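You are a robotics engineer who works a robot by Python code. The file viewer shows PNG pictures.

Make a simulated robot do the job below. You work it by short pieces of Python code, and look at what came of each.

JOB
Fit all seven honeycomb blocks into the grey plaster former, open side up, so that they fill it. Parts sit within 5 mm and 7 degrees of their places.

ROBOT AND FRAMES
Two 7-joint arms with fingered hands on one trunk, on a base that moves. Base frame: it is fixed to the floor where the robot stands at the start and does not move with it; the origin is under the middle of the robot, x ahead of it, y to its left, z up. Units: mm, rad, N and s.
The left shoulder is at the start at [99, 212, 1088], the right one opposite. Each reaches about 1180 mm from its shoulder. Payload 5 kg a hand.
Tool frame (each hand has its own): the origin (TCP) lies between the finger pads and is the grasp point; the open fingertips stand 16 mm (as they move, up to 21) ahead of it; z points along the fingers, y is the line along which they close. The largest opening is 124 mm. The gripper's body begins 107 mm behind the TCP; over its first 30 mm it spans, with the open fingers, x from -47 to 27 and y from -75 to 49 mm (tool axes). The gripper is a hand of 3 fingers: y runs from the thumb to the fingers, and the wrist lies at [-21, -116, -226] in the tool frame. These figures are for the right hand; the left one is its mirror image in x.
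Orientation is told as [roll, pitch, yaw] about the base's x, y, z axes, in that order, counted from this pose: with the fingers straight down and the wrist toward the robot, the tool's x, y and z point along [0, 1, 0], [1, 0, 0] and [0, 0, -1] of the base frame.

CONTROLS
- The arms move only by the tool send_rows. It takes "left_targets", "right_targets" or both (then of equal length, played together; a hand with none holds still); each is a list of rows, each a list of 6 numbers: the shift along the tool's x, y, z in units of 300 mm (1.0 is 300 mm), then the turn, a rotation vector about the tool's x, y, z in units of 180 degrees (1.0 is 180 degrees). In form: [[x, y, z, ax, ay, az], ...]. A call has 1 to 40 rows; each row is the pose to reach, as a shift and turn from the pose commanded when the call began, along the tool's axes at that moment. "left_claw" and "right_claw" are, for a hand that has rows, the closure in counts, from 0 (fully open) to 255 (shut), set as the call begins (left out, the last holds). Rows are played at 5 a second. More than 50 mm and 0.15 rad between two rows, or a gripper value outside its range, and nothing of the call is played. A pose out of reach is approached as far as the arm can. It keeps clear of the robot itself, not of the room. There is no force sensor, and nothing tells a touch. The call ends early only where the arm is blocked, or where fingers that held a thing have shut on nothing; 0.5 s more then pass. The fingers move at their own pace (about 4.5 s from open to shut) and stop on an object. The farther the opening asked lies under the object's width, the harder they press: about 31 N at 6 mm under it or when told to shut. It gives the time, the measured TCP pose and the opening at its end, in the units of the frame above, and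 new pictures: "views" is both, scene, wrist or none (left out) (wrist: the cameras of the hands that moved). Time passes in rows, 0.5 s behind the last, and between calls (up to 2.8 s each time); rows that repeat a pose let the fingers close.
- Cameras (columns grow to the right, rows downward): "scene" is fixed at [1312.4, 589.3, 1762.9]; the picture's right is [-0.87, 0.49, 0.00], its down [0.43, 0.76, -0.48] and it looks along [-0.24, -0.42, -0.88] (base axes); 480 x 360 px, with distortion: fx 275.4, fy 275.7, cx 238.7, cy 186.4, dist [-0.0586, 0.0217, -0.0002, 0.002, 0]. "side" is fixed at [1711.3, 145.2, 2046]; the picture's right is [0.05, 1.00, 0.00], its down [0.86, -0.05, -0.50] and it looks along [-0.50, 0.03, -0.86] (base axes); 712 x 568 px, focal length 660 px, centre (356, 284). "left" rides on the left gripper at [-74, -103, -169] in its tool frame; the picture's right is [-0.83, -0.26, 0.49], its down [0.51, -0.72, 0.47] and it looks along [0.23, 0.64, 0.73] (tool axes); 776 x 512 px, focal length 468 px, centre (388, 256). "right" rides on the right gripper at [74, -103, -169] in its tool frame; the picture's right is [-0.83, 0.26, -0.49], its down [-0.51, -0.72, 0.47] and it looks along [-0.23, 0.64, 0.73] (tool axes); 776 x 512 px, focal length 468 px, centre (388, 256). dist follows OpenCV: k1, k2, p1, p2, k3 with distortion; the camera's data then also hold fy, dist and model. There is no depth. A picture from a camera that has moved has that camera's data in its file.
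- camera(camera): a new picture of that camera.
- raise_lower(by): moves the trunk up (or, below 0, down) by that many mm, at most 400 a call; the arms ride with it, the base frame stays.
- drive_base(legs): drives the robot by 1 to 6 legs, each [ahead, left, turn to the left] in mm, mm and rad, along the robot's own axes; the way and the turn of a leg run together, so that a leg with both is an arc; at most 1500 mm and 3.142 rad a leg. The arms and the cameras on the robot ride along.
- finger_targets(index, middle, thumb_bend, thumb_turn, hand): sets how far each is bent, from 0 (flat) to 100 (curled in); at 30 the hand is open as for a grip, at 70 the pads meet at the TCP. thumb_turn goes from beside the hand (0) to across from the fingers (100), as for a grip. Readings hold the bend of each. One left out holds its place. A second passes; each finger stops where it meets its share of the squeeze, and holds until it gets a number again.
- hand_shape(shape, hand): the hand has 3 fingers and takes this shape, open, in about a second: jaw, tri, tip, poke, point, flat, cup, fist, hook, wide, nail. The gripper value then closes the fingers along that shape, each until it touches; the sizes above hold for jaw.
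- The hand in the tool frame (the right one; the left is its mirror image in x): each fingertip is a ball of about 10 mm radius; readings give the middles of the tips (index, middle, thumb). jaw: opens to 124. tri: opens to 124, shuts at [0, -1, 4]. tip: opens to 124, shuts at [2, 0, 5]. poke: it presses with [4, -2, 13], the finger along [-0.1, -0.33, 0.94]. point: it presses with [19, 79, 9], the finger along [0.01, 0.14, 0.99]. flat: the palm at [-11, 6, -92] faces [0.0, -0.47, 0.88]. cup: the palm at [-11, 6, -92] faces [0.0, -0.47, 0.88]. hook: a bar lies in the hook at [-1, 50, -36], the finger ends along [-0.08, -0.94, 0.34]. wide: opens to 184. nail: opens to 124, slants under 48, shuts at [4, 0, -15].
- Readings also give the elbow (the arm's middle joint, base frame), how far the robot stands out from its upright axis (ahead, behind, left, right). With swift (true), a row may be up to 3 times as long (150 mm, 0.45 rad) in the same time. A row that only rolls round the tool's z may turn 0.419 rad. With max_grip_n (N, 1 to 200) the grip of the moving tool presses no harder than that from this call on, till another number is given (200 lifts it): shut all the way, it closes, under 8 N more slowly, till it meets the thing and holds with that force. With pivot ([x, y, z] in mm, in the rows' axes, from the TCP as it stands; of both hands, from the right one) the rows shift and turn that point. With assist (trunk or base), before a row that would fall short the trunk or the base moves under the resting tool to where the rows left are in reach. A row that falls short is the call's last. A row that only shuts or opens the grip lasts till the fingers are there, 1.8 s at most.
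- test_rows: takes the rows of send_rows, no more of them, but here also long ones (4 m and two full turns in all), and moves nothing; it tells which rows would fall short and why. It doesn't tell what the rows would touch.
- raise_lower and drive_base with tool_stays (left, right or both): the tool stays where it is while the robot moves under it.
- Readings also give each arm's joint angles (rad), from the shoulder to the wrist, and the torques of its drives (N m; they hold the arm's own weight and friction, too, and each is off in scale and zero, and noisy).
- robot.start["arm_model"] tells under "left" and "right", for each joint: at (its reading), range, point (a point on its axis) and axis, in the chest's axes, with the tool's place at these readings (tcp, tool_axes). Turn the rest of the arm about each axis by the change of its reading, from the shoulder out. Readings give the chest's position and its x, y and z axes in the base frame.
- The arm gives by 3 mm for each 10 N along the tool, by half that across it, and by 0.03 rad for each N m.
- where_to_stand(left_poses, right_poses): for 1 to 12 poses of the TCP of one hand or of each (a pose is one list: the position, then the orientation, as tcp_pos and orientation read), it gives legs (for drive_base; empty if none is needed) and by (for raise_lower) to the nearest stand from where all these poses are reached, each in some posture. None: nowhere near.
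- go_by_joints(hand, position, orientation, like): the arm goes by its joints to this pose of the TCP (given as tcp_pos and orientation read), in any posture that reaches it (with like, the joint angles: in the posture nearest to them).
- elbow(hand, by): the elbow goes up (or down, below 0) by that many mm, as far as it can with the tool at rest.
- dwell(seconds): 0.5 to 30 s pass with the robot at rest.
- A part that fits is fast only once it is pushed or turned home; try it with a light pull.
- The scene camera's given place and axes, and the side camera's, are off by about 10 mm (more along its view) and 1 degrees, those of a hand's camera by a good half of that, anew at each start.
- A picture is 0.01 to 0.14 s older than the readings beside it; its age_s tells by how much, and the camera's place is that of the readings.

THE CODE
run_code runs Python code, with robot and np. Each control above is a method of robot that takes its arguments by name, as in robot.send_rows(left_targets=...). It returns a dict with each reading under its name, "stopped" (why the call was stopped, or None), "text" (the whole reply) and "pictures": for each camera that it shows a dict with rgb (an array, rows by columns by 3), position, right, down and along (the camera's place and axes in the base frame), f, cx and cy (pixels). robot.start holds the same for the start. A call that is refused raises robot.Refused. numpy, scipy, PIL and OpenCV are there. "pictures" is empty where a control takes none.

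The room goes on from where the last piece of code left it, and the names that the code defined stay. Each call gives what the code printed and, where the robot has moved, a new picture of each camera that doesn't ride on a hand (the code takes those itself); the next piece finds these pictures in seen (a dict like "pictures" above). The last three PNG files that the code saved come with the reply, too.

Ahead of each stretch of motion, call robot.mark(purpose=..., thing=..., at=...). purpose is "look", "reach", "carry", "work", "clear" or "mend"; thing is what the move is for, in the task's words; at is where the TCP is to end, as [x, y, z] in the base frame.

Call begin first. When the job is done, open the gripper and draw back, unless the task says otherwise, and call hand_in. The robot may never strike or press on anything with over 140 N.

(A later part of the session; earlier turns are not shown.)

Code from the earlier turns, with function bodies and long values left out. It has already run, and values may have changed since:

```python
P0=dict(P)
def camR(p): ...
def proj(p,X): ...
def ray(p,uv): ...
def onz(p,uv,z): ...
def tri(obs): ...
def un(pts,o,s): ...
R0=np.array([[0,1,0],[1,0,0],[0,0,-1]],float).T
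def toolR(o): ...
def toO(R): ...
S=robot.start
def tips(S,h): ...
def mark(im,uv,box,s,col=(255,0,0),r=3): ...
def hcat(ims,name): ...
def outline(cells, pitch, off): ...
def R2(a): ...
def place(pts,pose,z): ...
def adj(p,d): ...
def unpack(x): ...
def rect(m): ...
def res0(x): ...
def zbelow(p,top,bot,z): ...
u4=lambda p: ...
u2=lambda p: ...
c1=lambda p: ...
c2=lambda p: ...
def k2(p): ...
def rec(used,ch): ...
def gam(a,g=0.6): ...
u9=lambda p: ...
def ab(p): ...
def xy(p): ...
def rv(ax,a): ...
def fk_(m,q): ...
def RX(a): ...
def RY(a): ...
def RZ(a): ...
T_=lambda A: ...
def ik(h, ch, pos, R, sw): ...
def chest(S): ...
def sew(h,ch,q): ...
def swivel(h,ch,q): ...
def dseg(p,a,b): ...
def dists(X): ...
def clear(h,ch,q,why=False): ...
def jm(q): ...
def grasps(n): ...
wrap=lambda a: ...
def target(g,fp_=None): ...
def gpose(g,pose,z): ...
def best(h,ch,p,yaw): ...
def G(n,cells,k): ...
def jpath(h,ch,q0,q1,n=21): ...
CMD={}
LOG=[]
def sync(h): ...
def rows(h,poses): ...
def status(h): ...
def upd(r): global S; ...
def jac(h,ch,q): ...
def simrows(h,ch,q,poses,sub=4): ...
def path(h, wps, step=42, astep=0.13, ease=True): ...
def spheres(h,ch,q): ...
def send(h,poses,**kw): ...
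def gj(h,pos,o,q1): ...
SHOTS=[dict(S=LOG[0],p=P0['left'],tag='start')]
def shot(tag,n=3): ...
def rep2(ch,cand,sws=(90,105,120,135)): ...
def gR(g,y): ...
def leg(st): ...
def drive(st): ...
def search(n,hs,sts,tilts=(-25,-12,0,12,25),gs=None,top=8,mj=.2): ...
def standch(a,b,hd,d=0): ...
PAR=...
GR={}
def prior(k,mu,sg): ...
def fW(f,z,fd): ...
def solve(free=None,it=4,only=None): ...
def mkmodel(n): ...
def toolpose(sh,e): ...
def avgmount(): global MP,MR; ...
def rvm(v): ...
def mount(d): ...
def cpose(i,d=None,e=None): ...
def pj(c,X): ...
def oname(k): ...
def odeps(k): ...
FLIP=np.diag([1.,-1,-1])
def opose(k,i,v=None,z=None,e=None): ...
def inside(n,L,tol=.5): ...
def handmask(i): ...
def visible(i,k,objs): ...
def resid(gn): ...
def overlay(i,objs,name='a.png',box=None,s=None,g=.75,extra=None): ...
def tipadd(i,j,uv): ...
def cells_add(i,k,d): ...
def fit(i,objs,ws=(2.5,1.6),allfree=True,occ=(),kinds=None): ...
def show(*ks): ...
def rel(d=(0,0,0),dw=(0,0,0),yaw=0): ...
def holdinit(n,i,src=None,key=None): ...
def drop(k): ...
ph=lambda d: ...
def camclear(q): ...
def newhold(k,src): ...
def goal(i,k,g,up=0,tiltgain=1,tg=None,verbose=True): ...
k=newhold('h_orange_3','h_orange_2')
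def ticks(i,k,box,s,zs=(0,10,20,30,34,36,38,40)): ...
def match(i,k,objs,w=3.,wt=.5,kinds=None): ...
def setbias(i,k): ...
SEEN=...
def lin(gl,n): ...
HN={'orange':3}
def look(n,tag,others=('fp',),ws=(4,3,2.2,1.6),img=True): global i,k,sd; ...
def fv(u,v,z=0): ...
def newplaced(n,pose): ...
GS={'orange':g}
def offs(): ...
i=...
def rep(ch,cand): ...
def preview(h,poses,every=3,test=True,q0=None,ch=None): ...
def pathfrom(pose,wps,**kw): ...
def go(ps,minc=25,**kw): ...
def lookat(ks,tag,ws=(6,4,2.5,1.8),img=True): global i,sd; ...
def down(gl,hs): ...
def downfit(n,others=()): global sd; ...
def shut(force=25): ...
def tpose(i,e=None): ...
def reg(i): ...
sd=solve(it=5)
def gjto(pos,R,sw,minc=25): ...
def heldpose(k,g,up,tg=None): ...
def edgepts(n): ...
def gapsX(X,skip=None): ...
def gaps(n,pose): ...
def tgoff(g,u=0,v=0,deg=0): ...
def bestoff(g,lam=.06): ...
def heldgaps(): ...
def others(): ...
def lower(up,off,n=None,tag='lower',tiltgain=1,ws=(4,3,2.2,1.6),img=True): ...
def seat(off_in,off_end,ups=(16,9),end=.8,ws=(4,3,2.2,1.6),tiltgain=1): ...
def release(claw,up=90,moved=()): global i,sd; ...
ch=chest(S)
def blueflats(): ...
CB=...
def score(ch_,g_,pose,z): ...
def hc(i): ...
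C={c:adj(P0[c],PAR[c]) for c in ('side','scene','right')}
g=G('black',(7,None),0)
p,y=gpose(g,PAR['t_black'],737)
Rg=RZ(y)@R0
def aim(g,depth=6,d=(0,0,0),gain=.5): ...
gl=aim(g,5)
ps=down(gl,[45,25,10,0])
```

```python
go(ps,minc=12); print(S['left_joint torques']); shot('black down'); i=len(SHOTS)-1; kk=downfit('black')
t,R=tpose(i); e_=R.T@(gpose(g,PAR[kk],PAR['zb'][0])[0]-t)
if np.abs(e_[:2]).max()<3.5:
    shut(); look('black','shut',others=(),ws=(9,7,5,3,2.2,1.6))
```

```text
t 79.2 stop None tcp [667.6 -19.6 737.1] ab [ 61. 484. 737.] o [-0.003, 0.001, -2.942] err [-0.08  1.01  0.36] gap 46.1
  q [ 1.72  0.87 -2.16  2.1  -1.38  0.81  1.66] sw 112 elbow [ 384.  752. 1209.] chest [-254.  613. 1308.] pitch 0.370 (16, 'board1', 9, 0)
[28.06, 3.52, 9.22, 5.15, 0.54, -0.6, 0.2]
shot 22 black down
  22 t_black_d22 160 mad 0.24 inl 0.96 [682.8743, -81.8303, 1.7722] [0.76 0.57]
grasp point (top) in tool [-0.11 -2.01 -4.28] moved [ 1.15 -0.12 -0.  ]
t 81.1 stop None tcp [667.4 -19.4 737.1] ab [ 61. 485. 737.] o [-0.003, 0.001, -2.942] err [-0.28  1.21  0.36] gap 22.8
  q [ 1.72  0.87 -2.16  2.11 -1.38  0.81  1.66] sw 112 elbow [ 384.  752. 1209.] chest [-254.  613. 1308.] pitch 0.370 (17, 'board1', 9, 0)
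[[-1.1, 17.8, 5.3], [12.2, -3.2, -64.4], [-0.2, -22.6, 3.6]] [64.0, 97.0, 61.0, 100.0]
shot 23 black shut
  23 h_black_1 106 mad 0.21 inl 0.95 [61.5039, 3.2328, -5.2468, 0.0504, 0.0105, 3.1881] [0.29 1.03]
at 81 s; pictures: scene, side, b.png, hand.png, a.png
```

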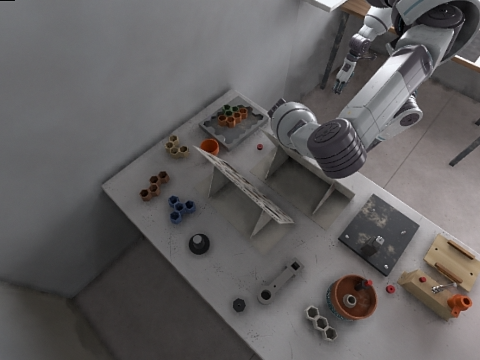

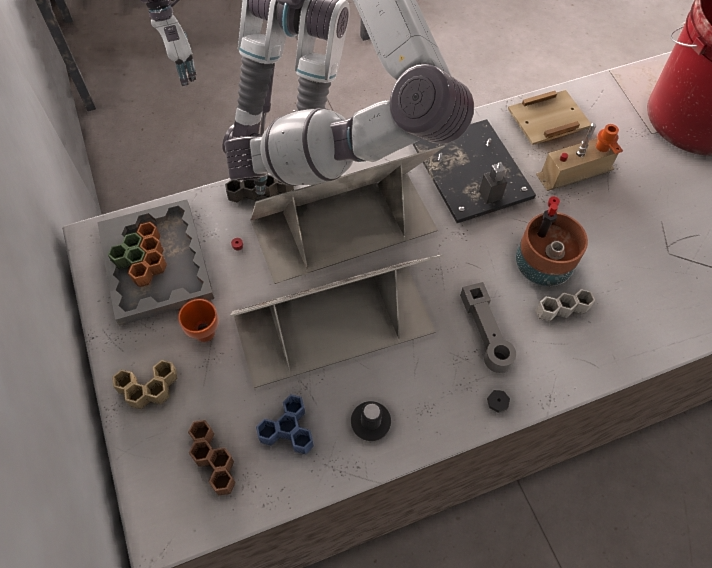

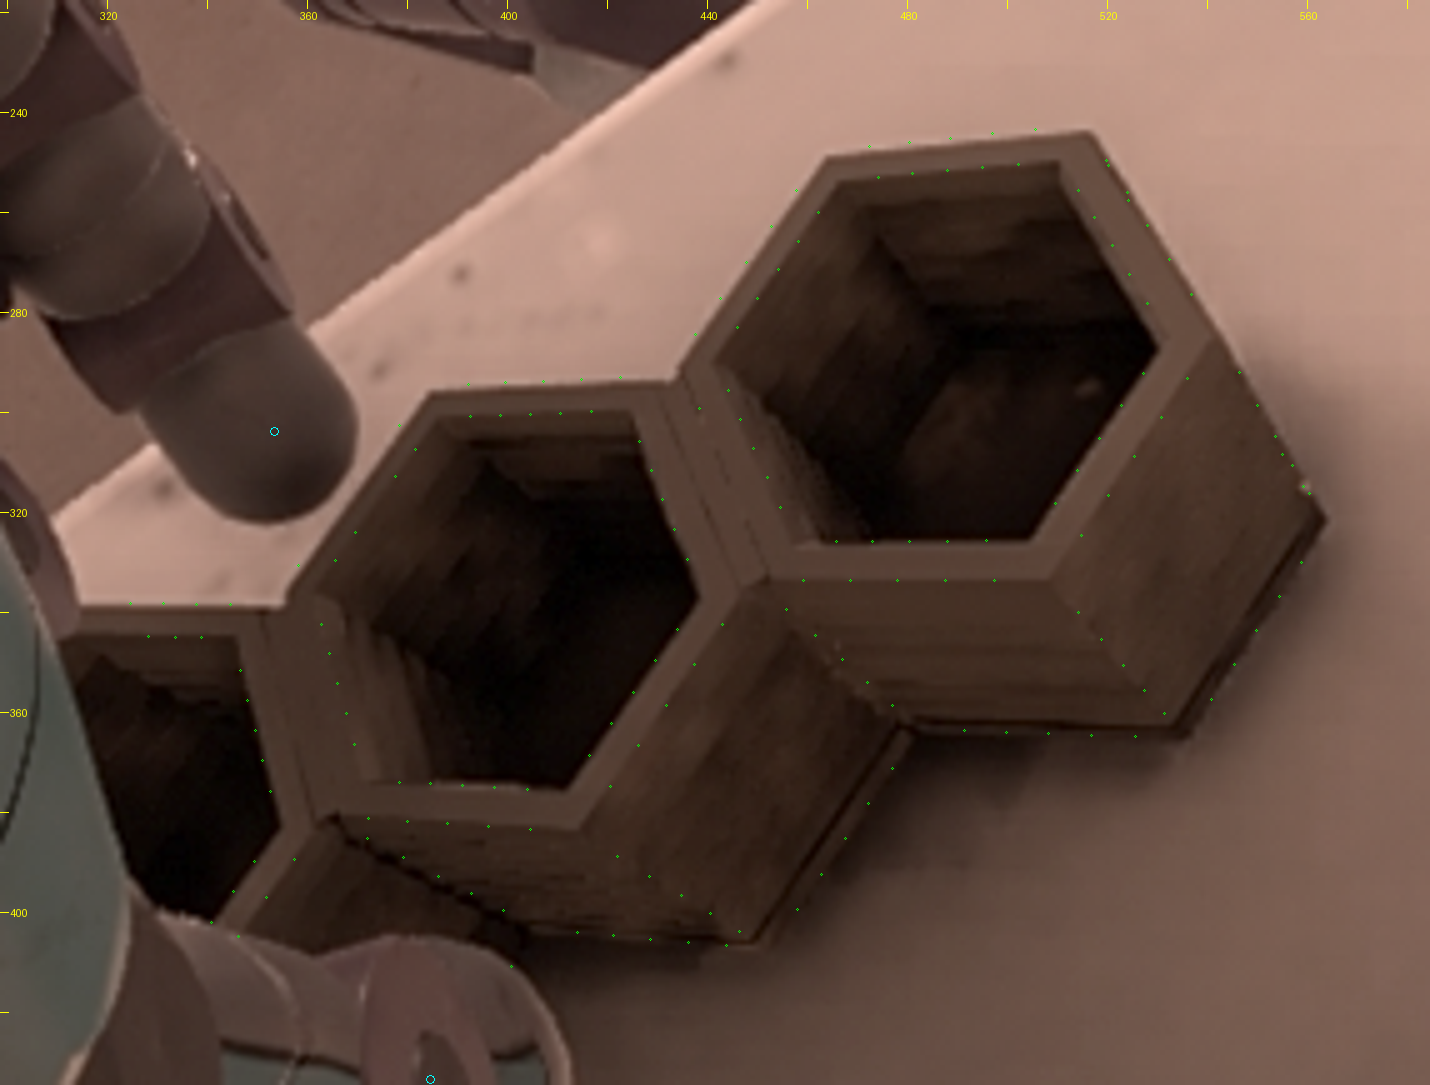

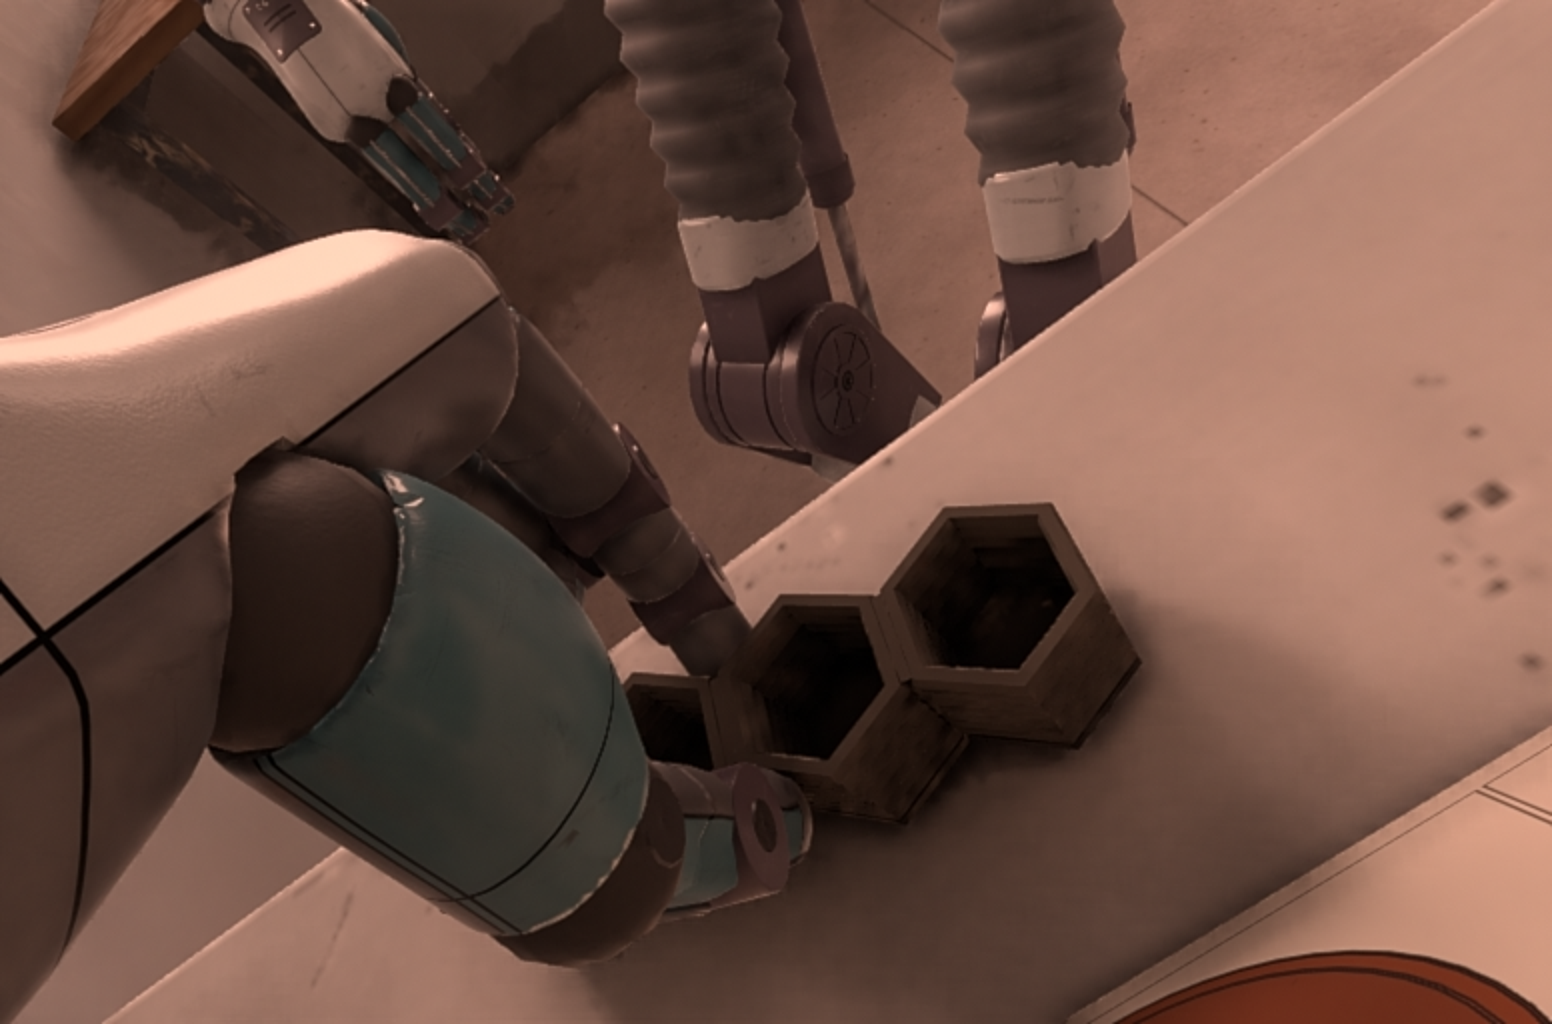

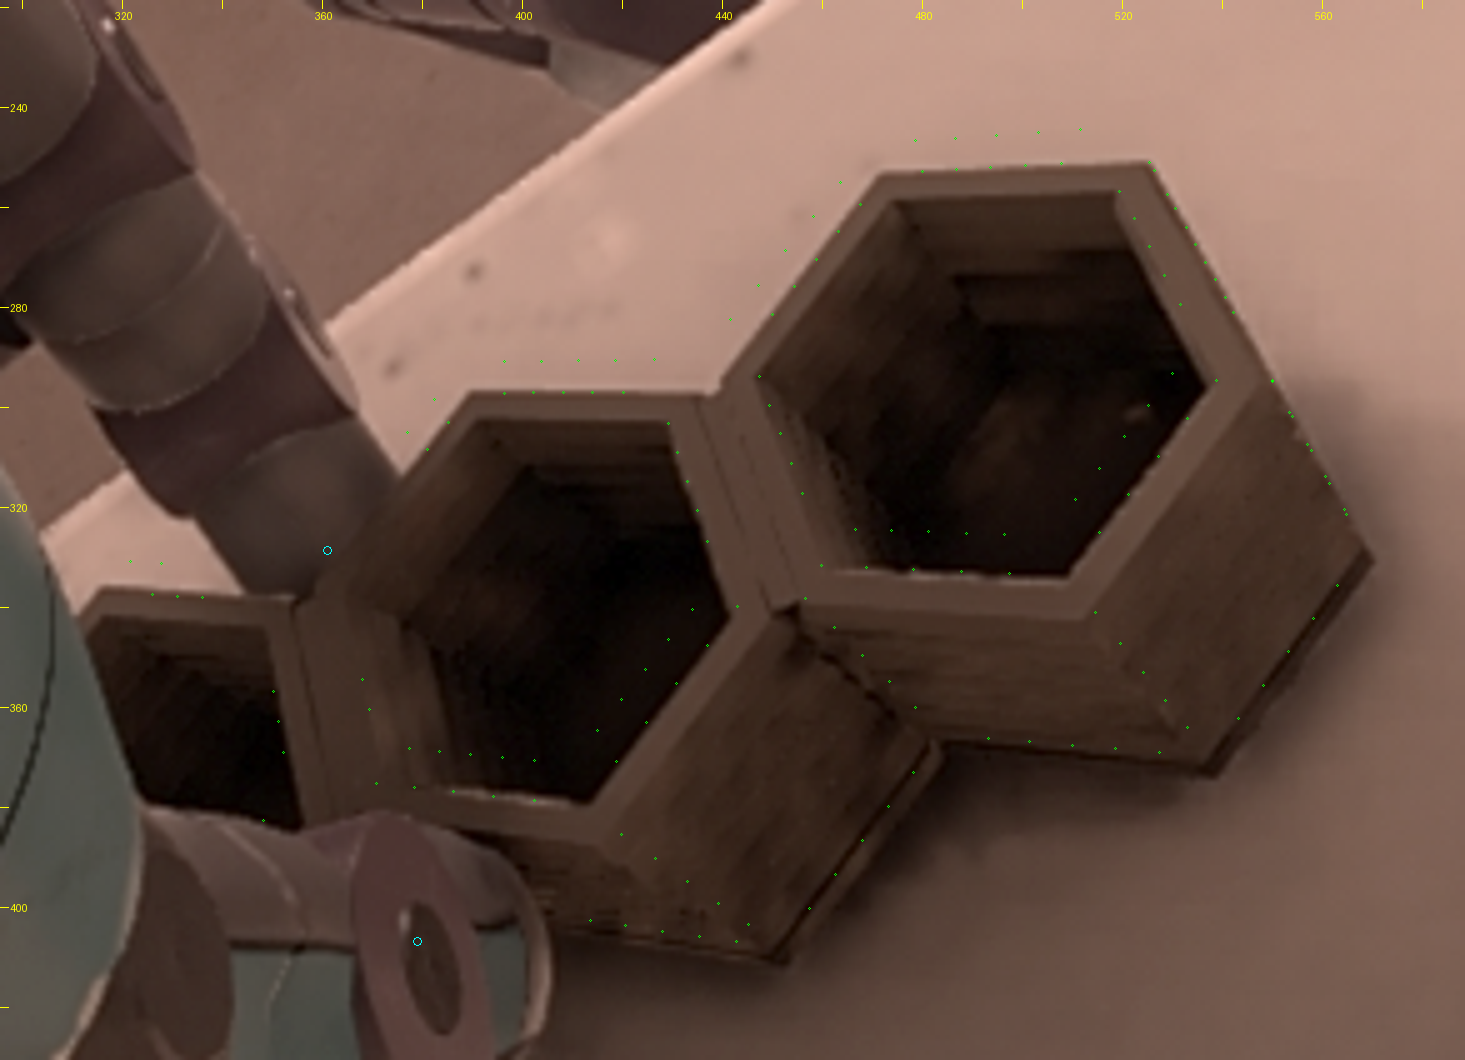

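```python
def multistart(i,k,objs,starts=None):
    v0=PAR[k].copy(); best_=None; reg(i)
    starts=starts or [(0,0,0,0,0)]+[(dx,dy,a,0,0) for dx,dy in ((-1,0),(-1,-2.5),(-1,2.5),(1.5,0),(-3,0)) for a in (0,.04)]+[(0,0,0,0,t) for t in (-.07,.07)]+[(0,0,0,t,0) for t in (-.05,.05)]
    for dx,dy,a,tx,ty in starts:
        v=v0.copy(); dR=rvm(np.array([tx,ty,a])); v[:3]=dR@v[:3]+[dx,dy,0]; v[3:]+=[tx,ty,a]; PAR[k]=v
        try:
            for w in (4,2.5,1.8): match(i,k,objs,w); solve([k],it=3)
            sc=np.exp(-.5*(resid('m%d_%s'%(i,k))/.35)**2).sum()
        except KeyError: continue
        if best_ is None or sc>best_[0]: best_=(sc,PAR[k].copy())
    PAR[k]=best_[1]; print('multistart score %.0f'%best_[0])
def look(n,tag,others=('fp',),ws=(4,3,2.2,1.6),img=True,ms=True):
    global i,k,sd
    shot(n+' '+tag); i=len(SHOTS)-1; HN[n]+=1; k=newhold('h_%s_%d'%(n,HN[n]),'h_%s_%d'%(n,HN[n]-1))
    SEEN[i]=[k]+list(others)
    if ms: multistart(i,k,SEEN[i])
    sd=fit(i,SEEN[i],ws)
    if img: overlay(i,SEEN[i])
PAR[k]=PAR['h_black_0'].copy(); multistart(i,k,[k]); sd=fit(i,[k],(2.2,1.6)); overlay(i,[k],'b.png')
p0=CMD['left'][0]; hp=heldpose(k,g,50,tgoff(g,1.5,-2))
ps=path('left',[(p0+[-8,0,45],CMD['left'][1]),(xy([58,385,820]),ph(153)),(hp[0]+[0,0,22],hp[1]),hp],astep=.14); preview('left',ps,4)
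robot.mark(purpose='carry',thing='black honeycomb block',at=(hp[0]-[0,0,50]).tolist())
go(ps,minc=15); look('black','hover',others()); goal(i,k,g); heldgaps(); bo=bestoff(g,.12)
```

```text
multistart score 131
  23 h_black_1 144 mad 0.07 inl 0.99 [61.8273, 0.5851, -4.1734, 0.0, 0.0014, 3.193] [0.26 0.77]
0 [ 56. 485. 758.] phi 174 [ 1.75  0.88 -2.16  2.15 -1.38  0.82  1.69] sw 112 (30, 'board1', 9) jm 0.37 cam 105
4 [ 61. 376. 820.] phi 150 [ 1.84  0.62 -2.03  1.98 -1.16  1.14  1.41] sw 123 (84, 'board1', 9) jm 0.53 cam 94
8 [ 99. 311. 821.] phi 119 [ 1.86  0.42 -2.02  1.76 -1.17  1.44  0.96] sw 131 (113, 'board1', 8) jm 0.54 cam 95
12 [138. 265. 815.] phi 91 [ 1.88  0.29 -2.07  1.63 -1.31  1.61  0.54] sw 139 (109, 'wall', 11) jm 0.40 cam 107
13 [138. 265. 799.] phi 91 [ 1.86  0.28 -2.08  1.61 -1.32  1.6   0.54] sw 138 (109, 'wall', 11) jm 0.41 cam 107
worst (30, 'board1', 9, 0) n 14 jm 0.33 cam 92
every row is in reach
t 84.5 stop None tcp [ 808.7 -204.1  796.1] ab [138. 265. 796.] o [-0.001, 0.002, 1.899] err [ 0.39  0.61 -2.58] gap 21.2
  q [ 1.85  0.29 -2.07  1.61 -1.33  1.6   0.54] sw 137 elbow [ 308.  484. 1240.] chest [-254.  613. 1309.] pitch 0.369 (109, 'wall', 11, 0)
shot 24 black hover
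multistart score 126
  24 h_black_2 147 mad 0.10 inl 1.00 [61.7768, 1.511, -4.2044, 0.0149, -0.0019, 3.2027] [0.25 0.78]
  24 fp 79 mad 0.16 inl 0.94 [747.5232, -222.3558, 0.2739] [0.18 0.21]
  24 p_orange_1 56 mad 0.33 inl 1.00 [918.6365, -286.3364, 2.367] [0.24 0.32]
block off (former axes) [ 2.09 -2.12] height over seat 48.4 rot deg [0.86 0.45 0.37]
foot gaps {'wall': 0.4} foot over floor 47.8..49.0 torques [43.06, 0.17, 12.48, -1.48, 0.16, 0.76, 0.2]
best off [0. 0. 0.] {'wall': 1.1}
at 85 s; pictures: scene, side, b.png, hand.png, a.png
```

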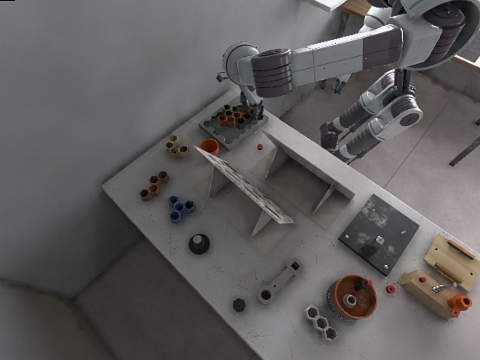

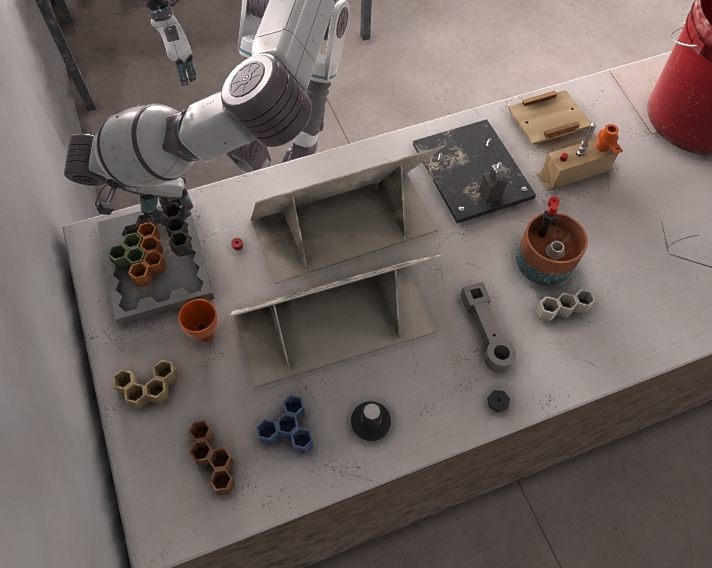

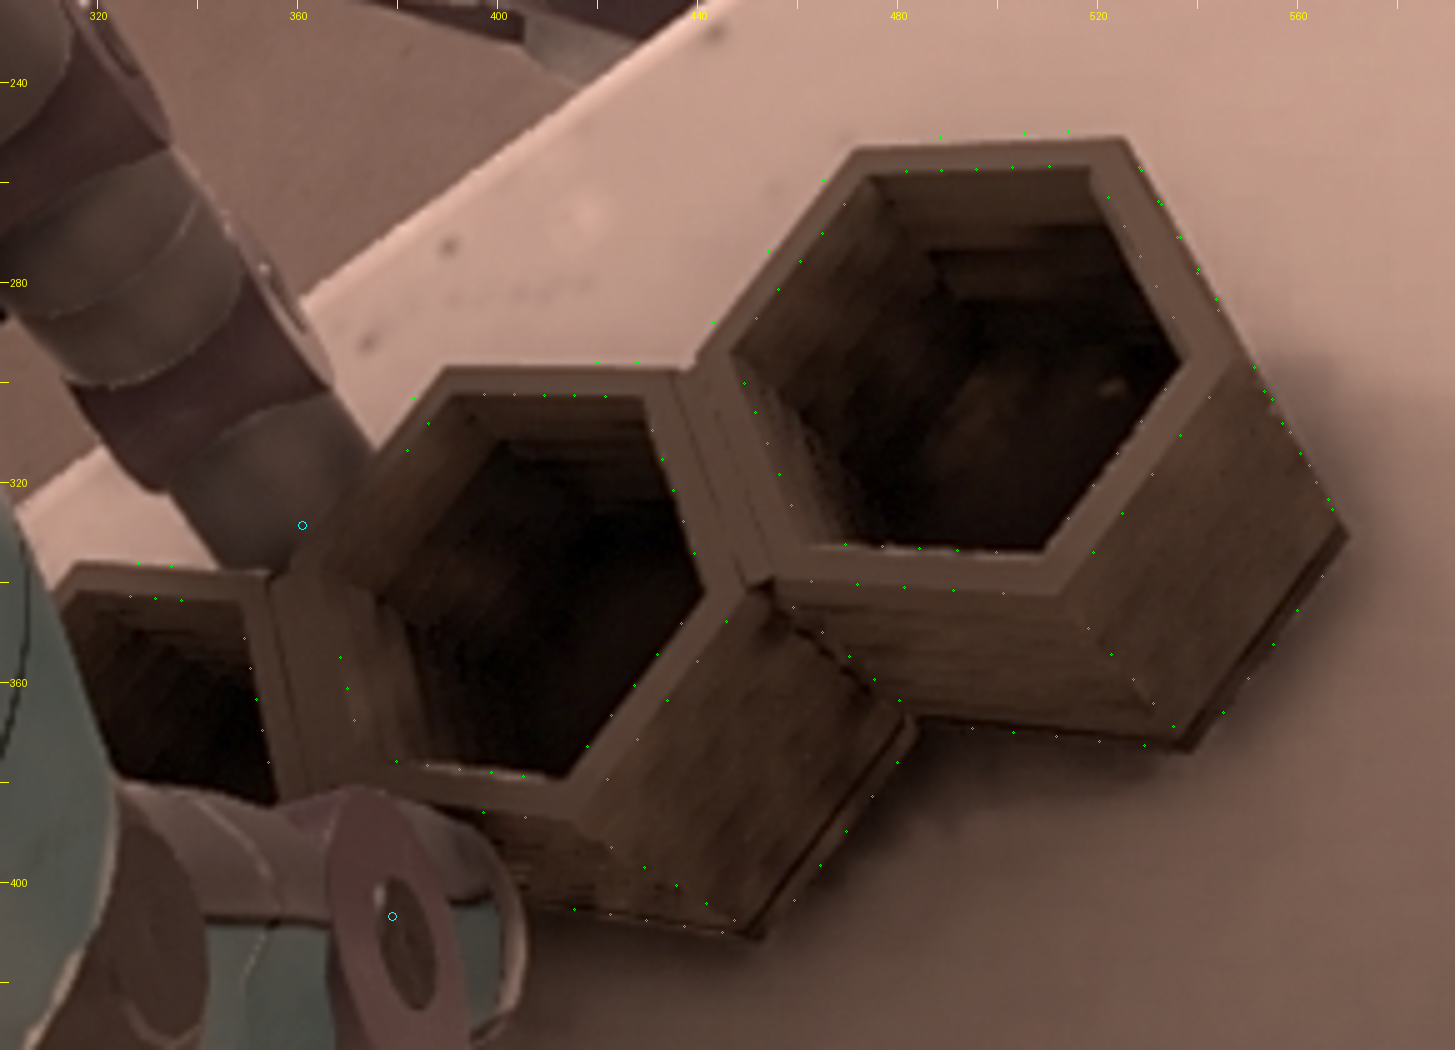

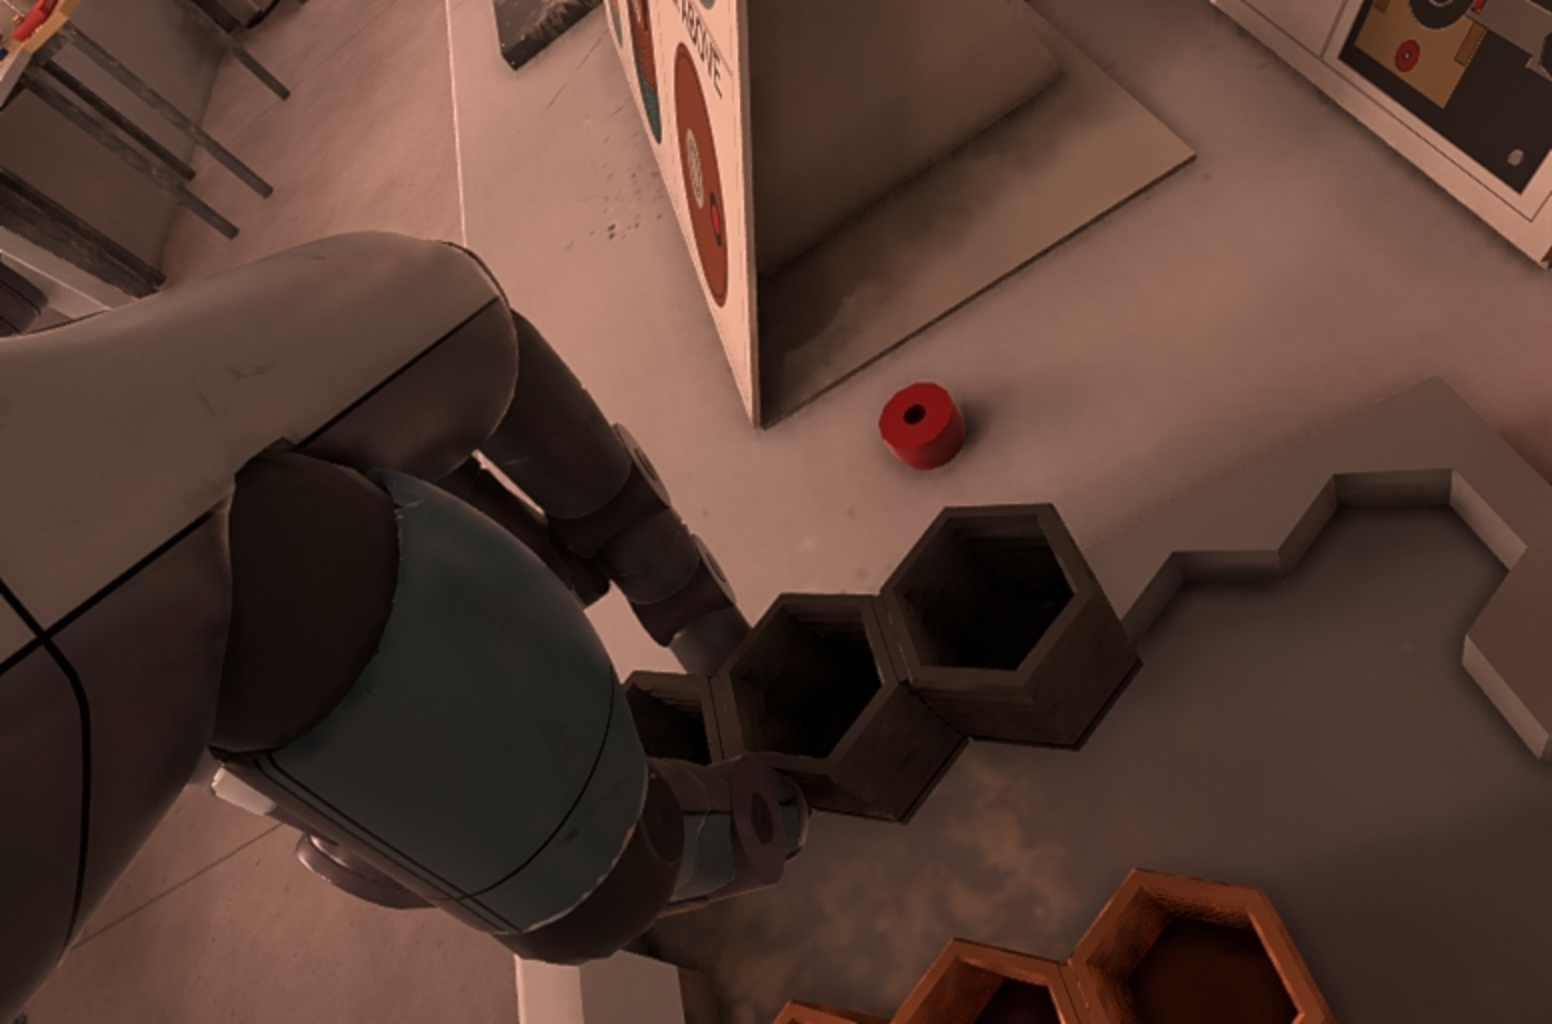

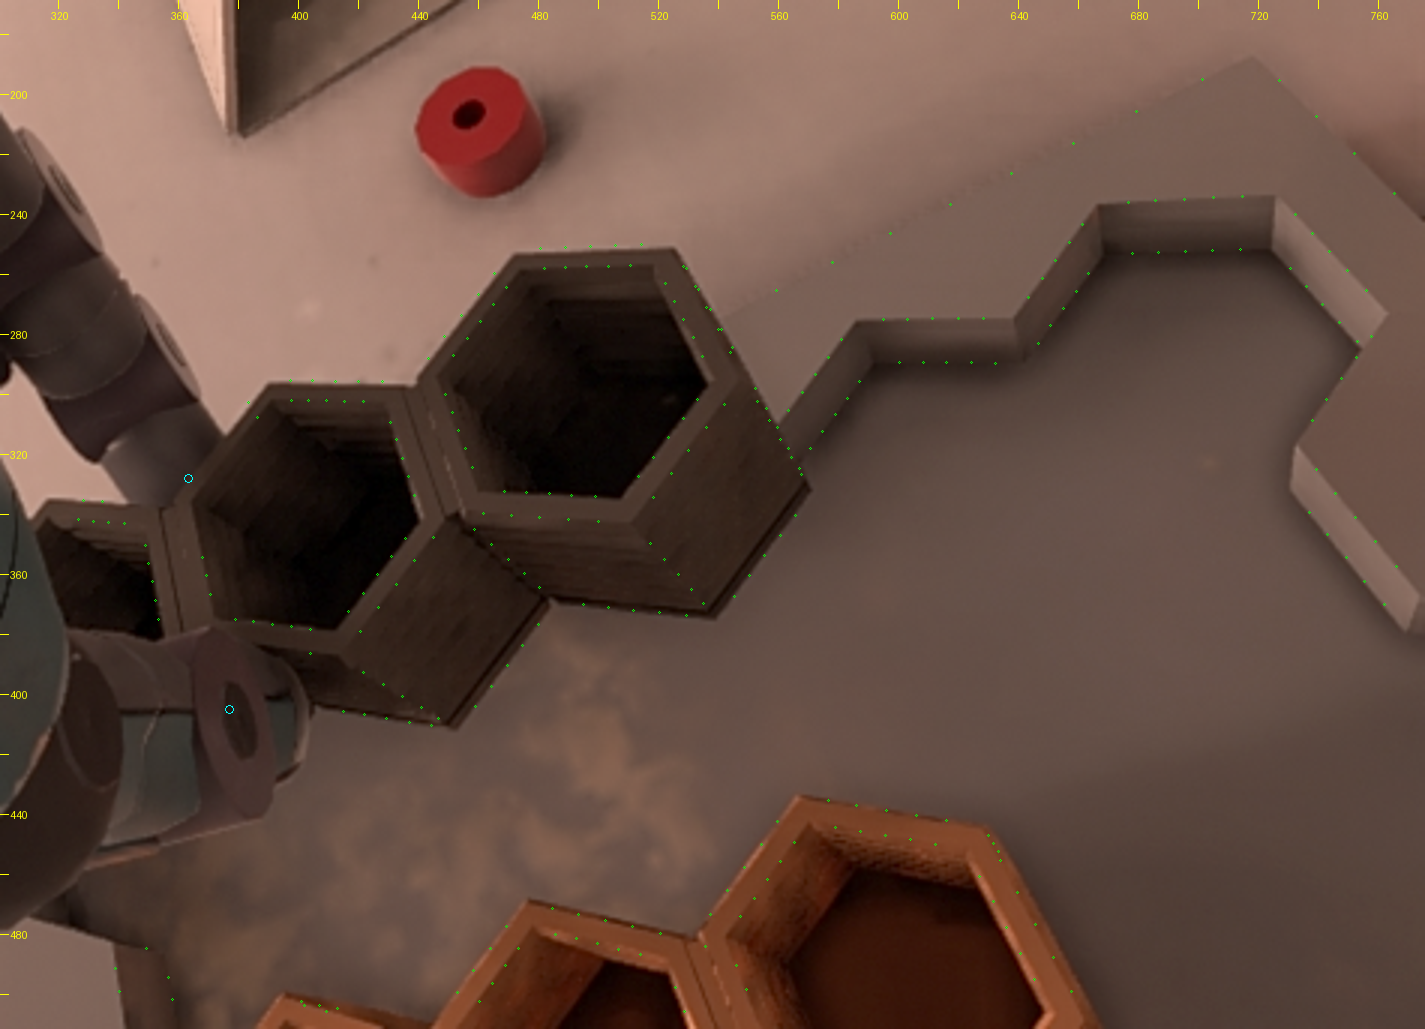

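```python
def link(k1,k2,sg=(.3,.3,.4,.005,.008,.004)):
    n=oname(k1); c=np.r_[GS[n]['loc'],0]
    def f(a,b):
        F=lambda v:np.r_[v[:3]+rvm(np.r_[v[3:5],0])@RZ(v[5])@FLIP@c,v[3:]]
        return (F(a)-F(b))/np.array(sg)
    GR['link_'+k2]=([k1,k2],f,False)
link('h_black_1','h_black_2'); sd=solve(it=2); goal(i,k,g)
bo=(2.2,-2.2,-.8); print(gaps('black',tgoff(g,*bo)))
lower(23,bo,n=2); link('h_black_2','h_black_3',(.1,.1,.1,.002,.002,.002)); sd=solve(it=2); goal(i,k,g); heldgaps(); print([PAR['h_black_%d'%j].round(3).tolist() for j in (1,2,3)])
```

```text
block off (former axes) [ 2.06 -2.16] height over seat 48.3 rot deg [0.5  0.24 0.12]
{'wall': 0.9274439179725142}
t 85.4 stop None tcp [ 809.1 -203.5  773.7] ab [139. 266. 774.] o [-0.003, -0.01, 1.884] err [0.55 1.33 0.28] gap 21.0
  q [ 1.83  0.27 -2.09  1.57 -1.34  1.59  0.52] sw 138 elbow [ 303.  477. 1233.] chest [-254.  613. 1309.] pitch 0.370 (107, 'wall', 11, 0)
shot 25 black lower
multistart score 123
  25 h_black_3 144 mad 0.11 inl 0.99 [60.2631, 4.4734, -2.7638, 0.0275, -0.0201, 3.2438] [0.25 0.74]
  25 fp 75 mad 0.15 inl 0.93 [747.5782, -222.3744, 0.2737] [0.17 0.21]
  25 p_orange_1 57 mad 0.21 inl 0.96 [918.6059, -286.2998, 2.3673] [0.22 0.28]
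block off (former axes) [ 3.69 -0.99] height over seat 25.0 rot deg [0.46 1.55 3.55]
foot gaps {'wall': -4.0} foot over floor 22.9..27.2 torques [42.06, -0.17, 12.45, -1.34, 0.19, 0.76, 0.17]
block off (former axes) [ 2.41 -1.22] height over seat 25.1 rot deg [-0.08  0.06  1.57]
foot gaps {'wall': -0.9} foot over floor 25.0..25.2 torques [42.06, -0.17, 12.45, -1.34, 0.19, 0.76, 0.17]
[[61.646, 1.592, -4.175, 0.009, -0.002, 3.204], [61.43, 1.747, -4.29, 0.01, 0.0, 3.208], [61.326, 1.8, -4.288, 0.01, 0.001, 3.209]]
at 85 s; pictures: scene, side, hand.png, a.png
```

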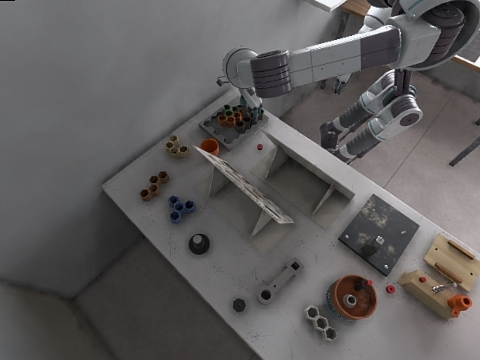

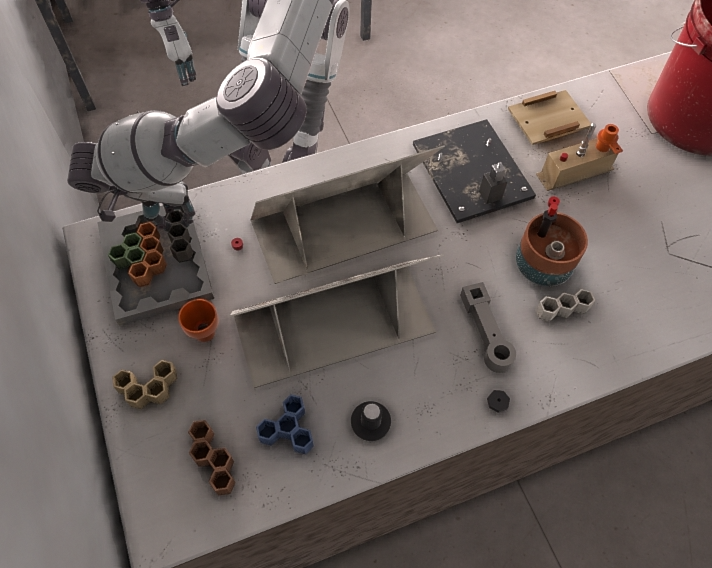

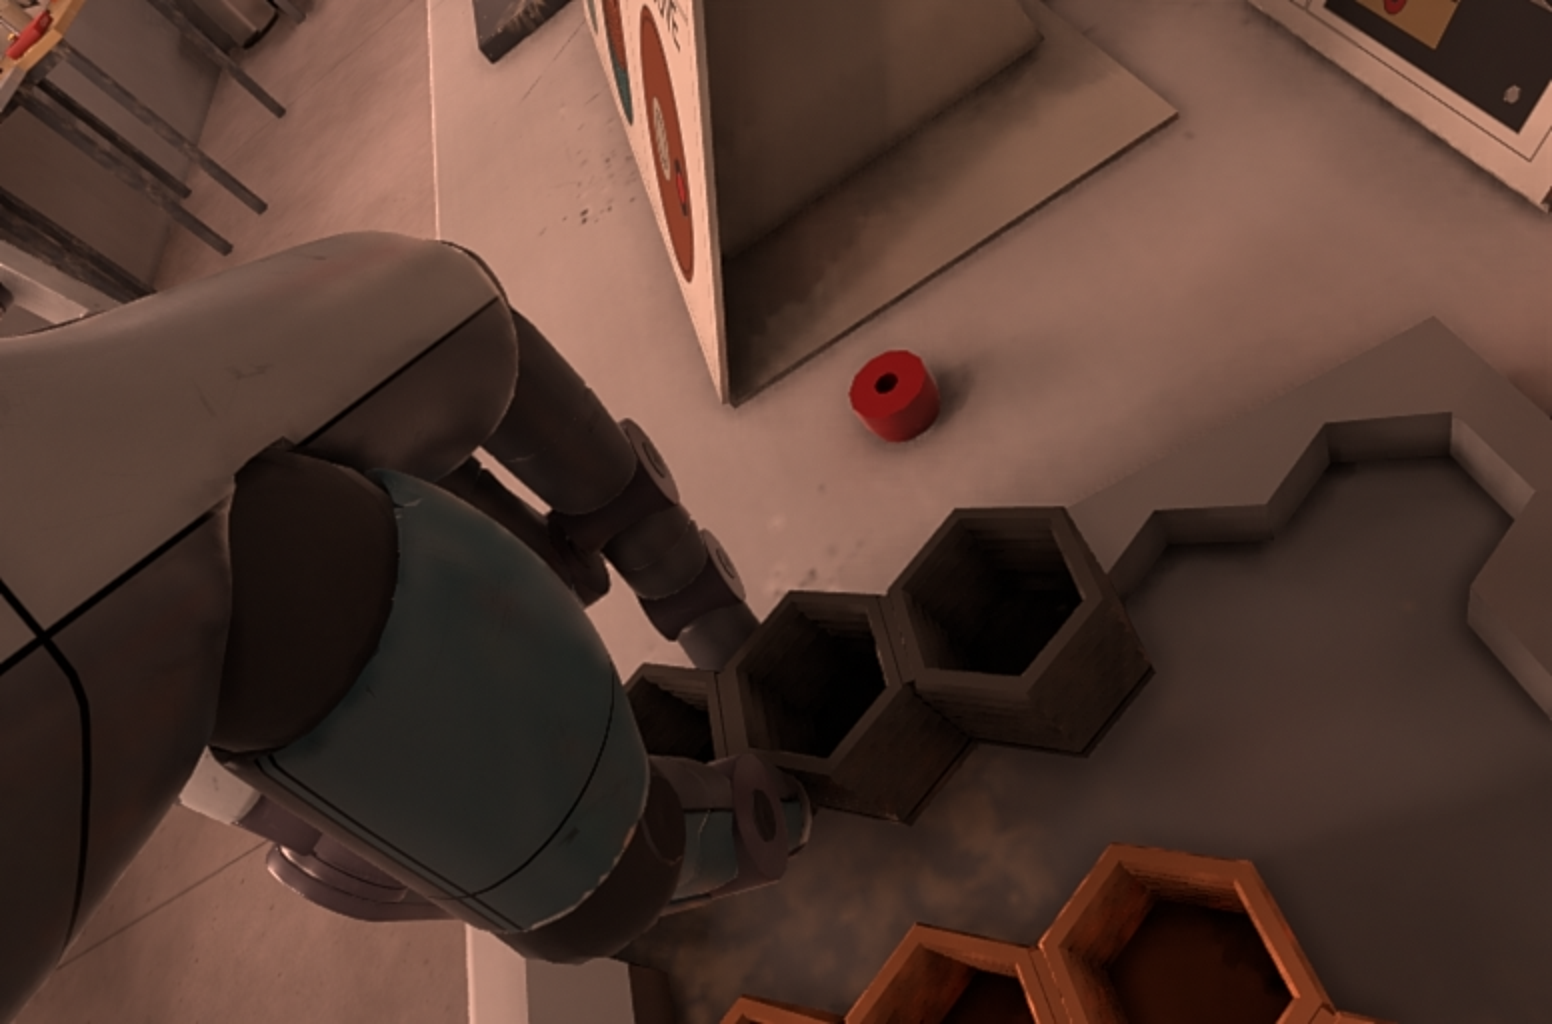

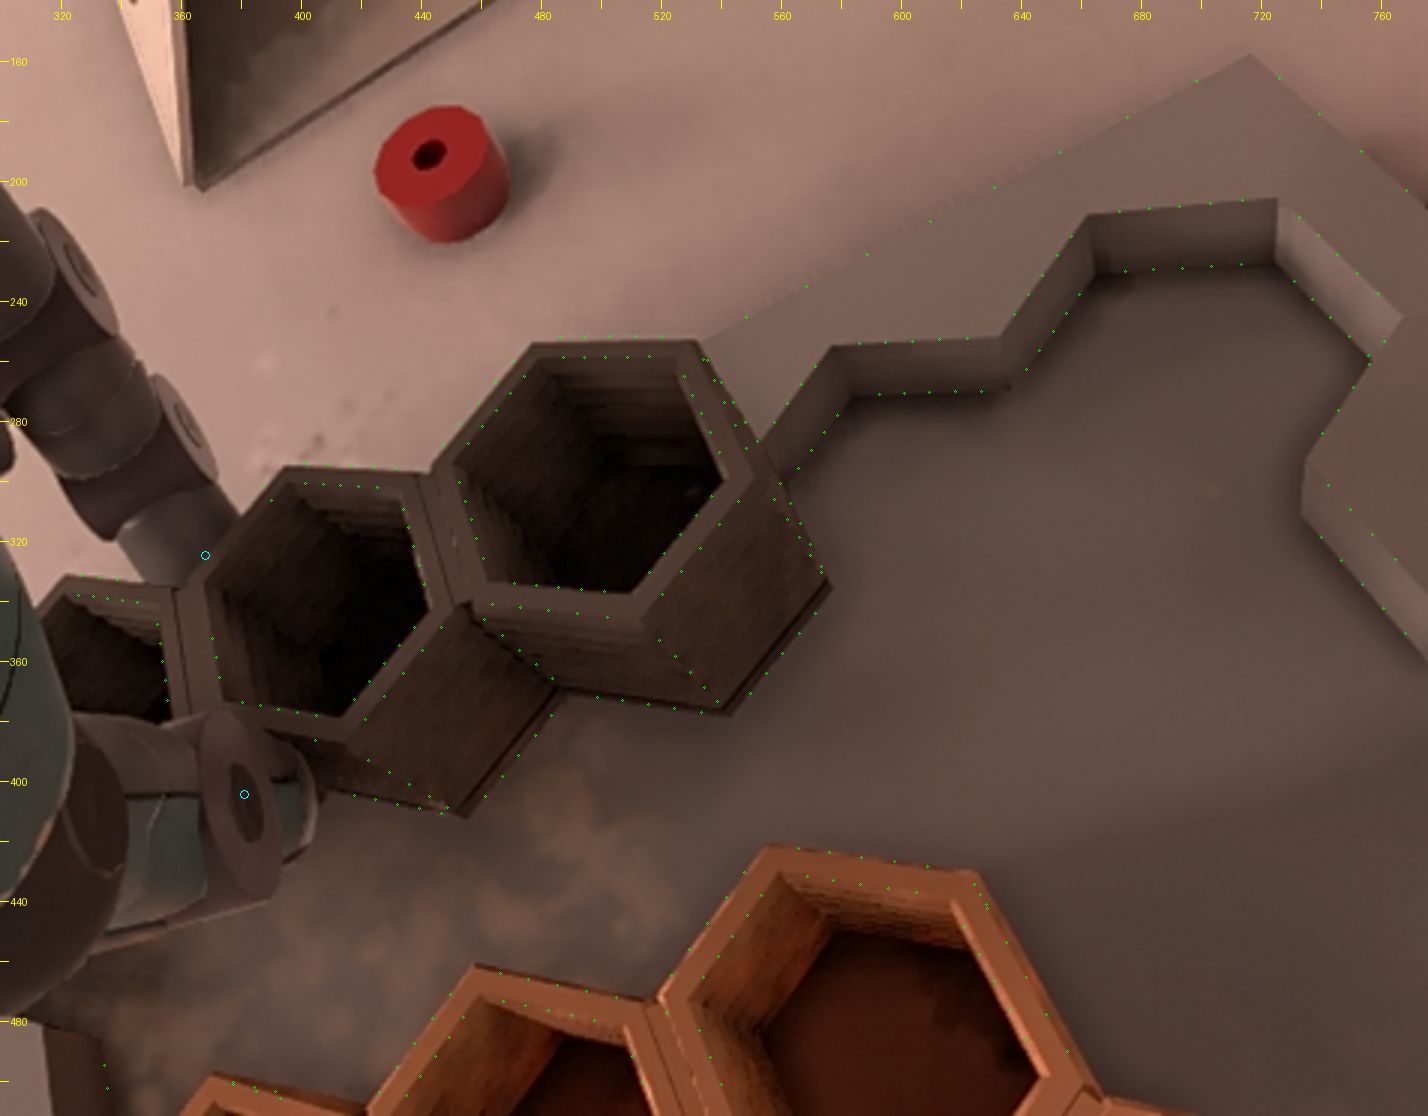

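```python
GR.pop('link_h_black_3'); multistart(i,k,SEEN[i]); sd=fit(i,SEEN[i],(2.2,1.6)); goal(i,k,g)
for l in LOG[-4:]: print(l['t'],l['left_fingertips'],l['left_bend'])
lower(22,bo,n=1); print(S['left_fingertips'])
```

```text
multistart score 123
  25 h_black_3 144 mad 0.11 inl 0.99 [60.2639, 4.4725, -2.767, 0.0275, -0.02, 3.2438] [0.25 0.74]
  25 fp 75 mad 0.15 inl 0.93 [747.5782, -222.3744, 0.2737] [0.17 0.21]
  25 p_orange_1 57 mad 0.20 inl 0.96 [918.6066, -286.2999, 2.3673] [0.22 0.28]
block off (former axes) [ 3.69 -0.99] height over seat 25.0 rot deg [0.46 1.55 3.55]
79.2 [[-0.5, 33.4, 5.7], [13.0, -4.8, -57.0], [0.0, -34.3, 2.6]] [54.0, 93.0, 55.0, 100.0]
81.1 [[-1.1, 17.8, 5.3], [12.2, -3.2, -64.4], [-0.2, -22.6, 3.6]] [64.0, 97.0, 61.0, 100.0]
84.5 [[-2.4, 17.4, 5.3], [12.0, -3.5, -71.9], [0.2, -21.7, 3.1]] [64.0, 100.0, 62.0, 100.0]
85.4 [[-5.0, 17.9, 5.5], [12.0, -3.5, -71.9], [-1.4, -22.2, 3.4]] [64.0, 100.0, 62.0, 100.0]
t 85.9 stop None tcp [ 809.4 -206.5  770.6] ab [138. 263. 771.] o [0.023, -0.027, 1.929] err [1.58 0.18 0.12] gap 21.0
  q [ 1.81  0.27 -2.08  1.54 -1.31  1.59  0.51] sw 137 elbow [ 302.  475. 1226.] chest [-254.  612. 1309.] pitch 0.370 (101, 'wall', 11, 0)
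shot 26 black lower
multistart score 127
  26 h_black_4 144 mad 0.11 inl 1.00 [60.2845, 4.6245, -2.4883, 0.03, -0.023, 3.2455] [0.25 0.72]
  26 fp 70 mad 0.17 inl 0.93 [747.6008, -222.3838, 0.2736] [0.17 0.2 ]
  26 p_orange_1 63 mad 0.17 inl 0.95 [918.5979, -286.3469, 2.3672] [0.21 0.26]
block off (former axes) [ 2.85 -3.45] height over seat 21.9 rot deg [0.19 0.04 1.05]
foot gaps {'wall': 0.4} foot over floor 21.8..21.9 torques [43.15, -0.35, 12.11, -1.16, 0.2, 0.78, 0.16]
[[-5.0, 17.9, 5.5], [12.0, -3.5, -71.9], [-1.4, -22.2, 3.4]]
at 86 s; pictures: scene, side, hand.png, a.png
```

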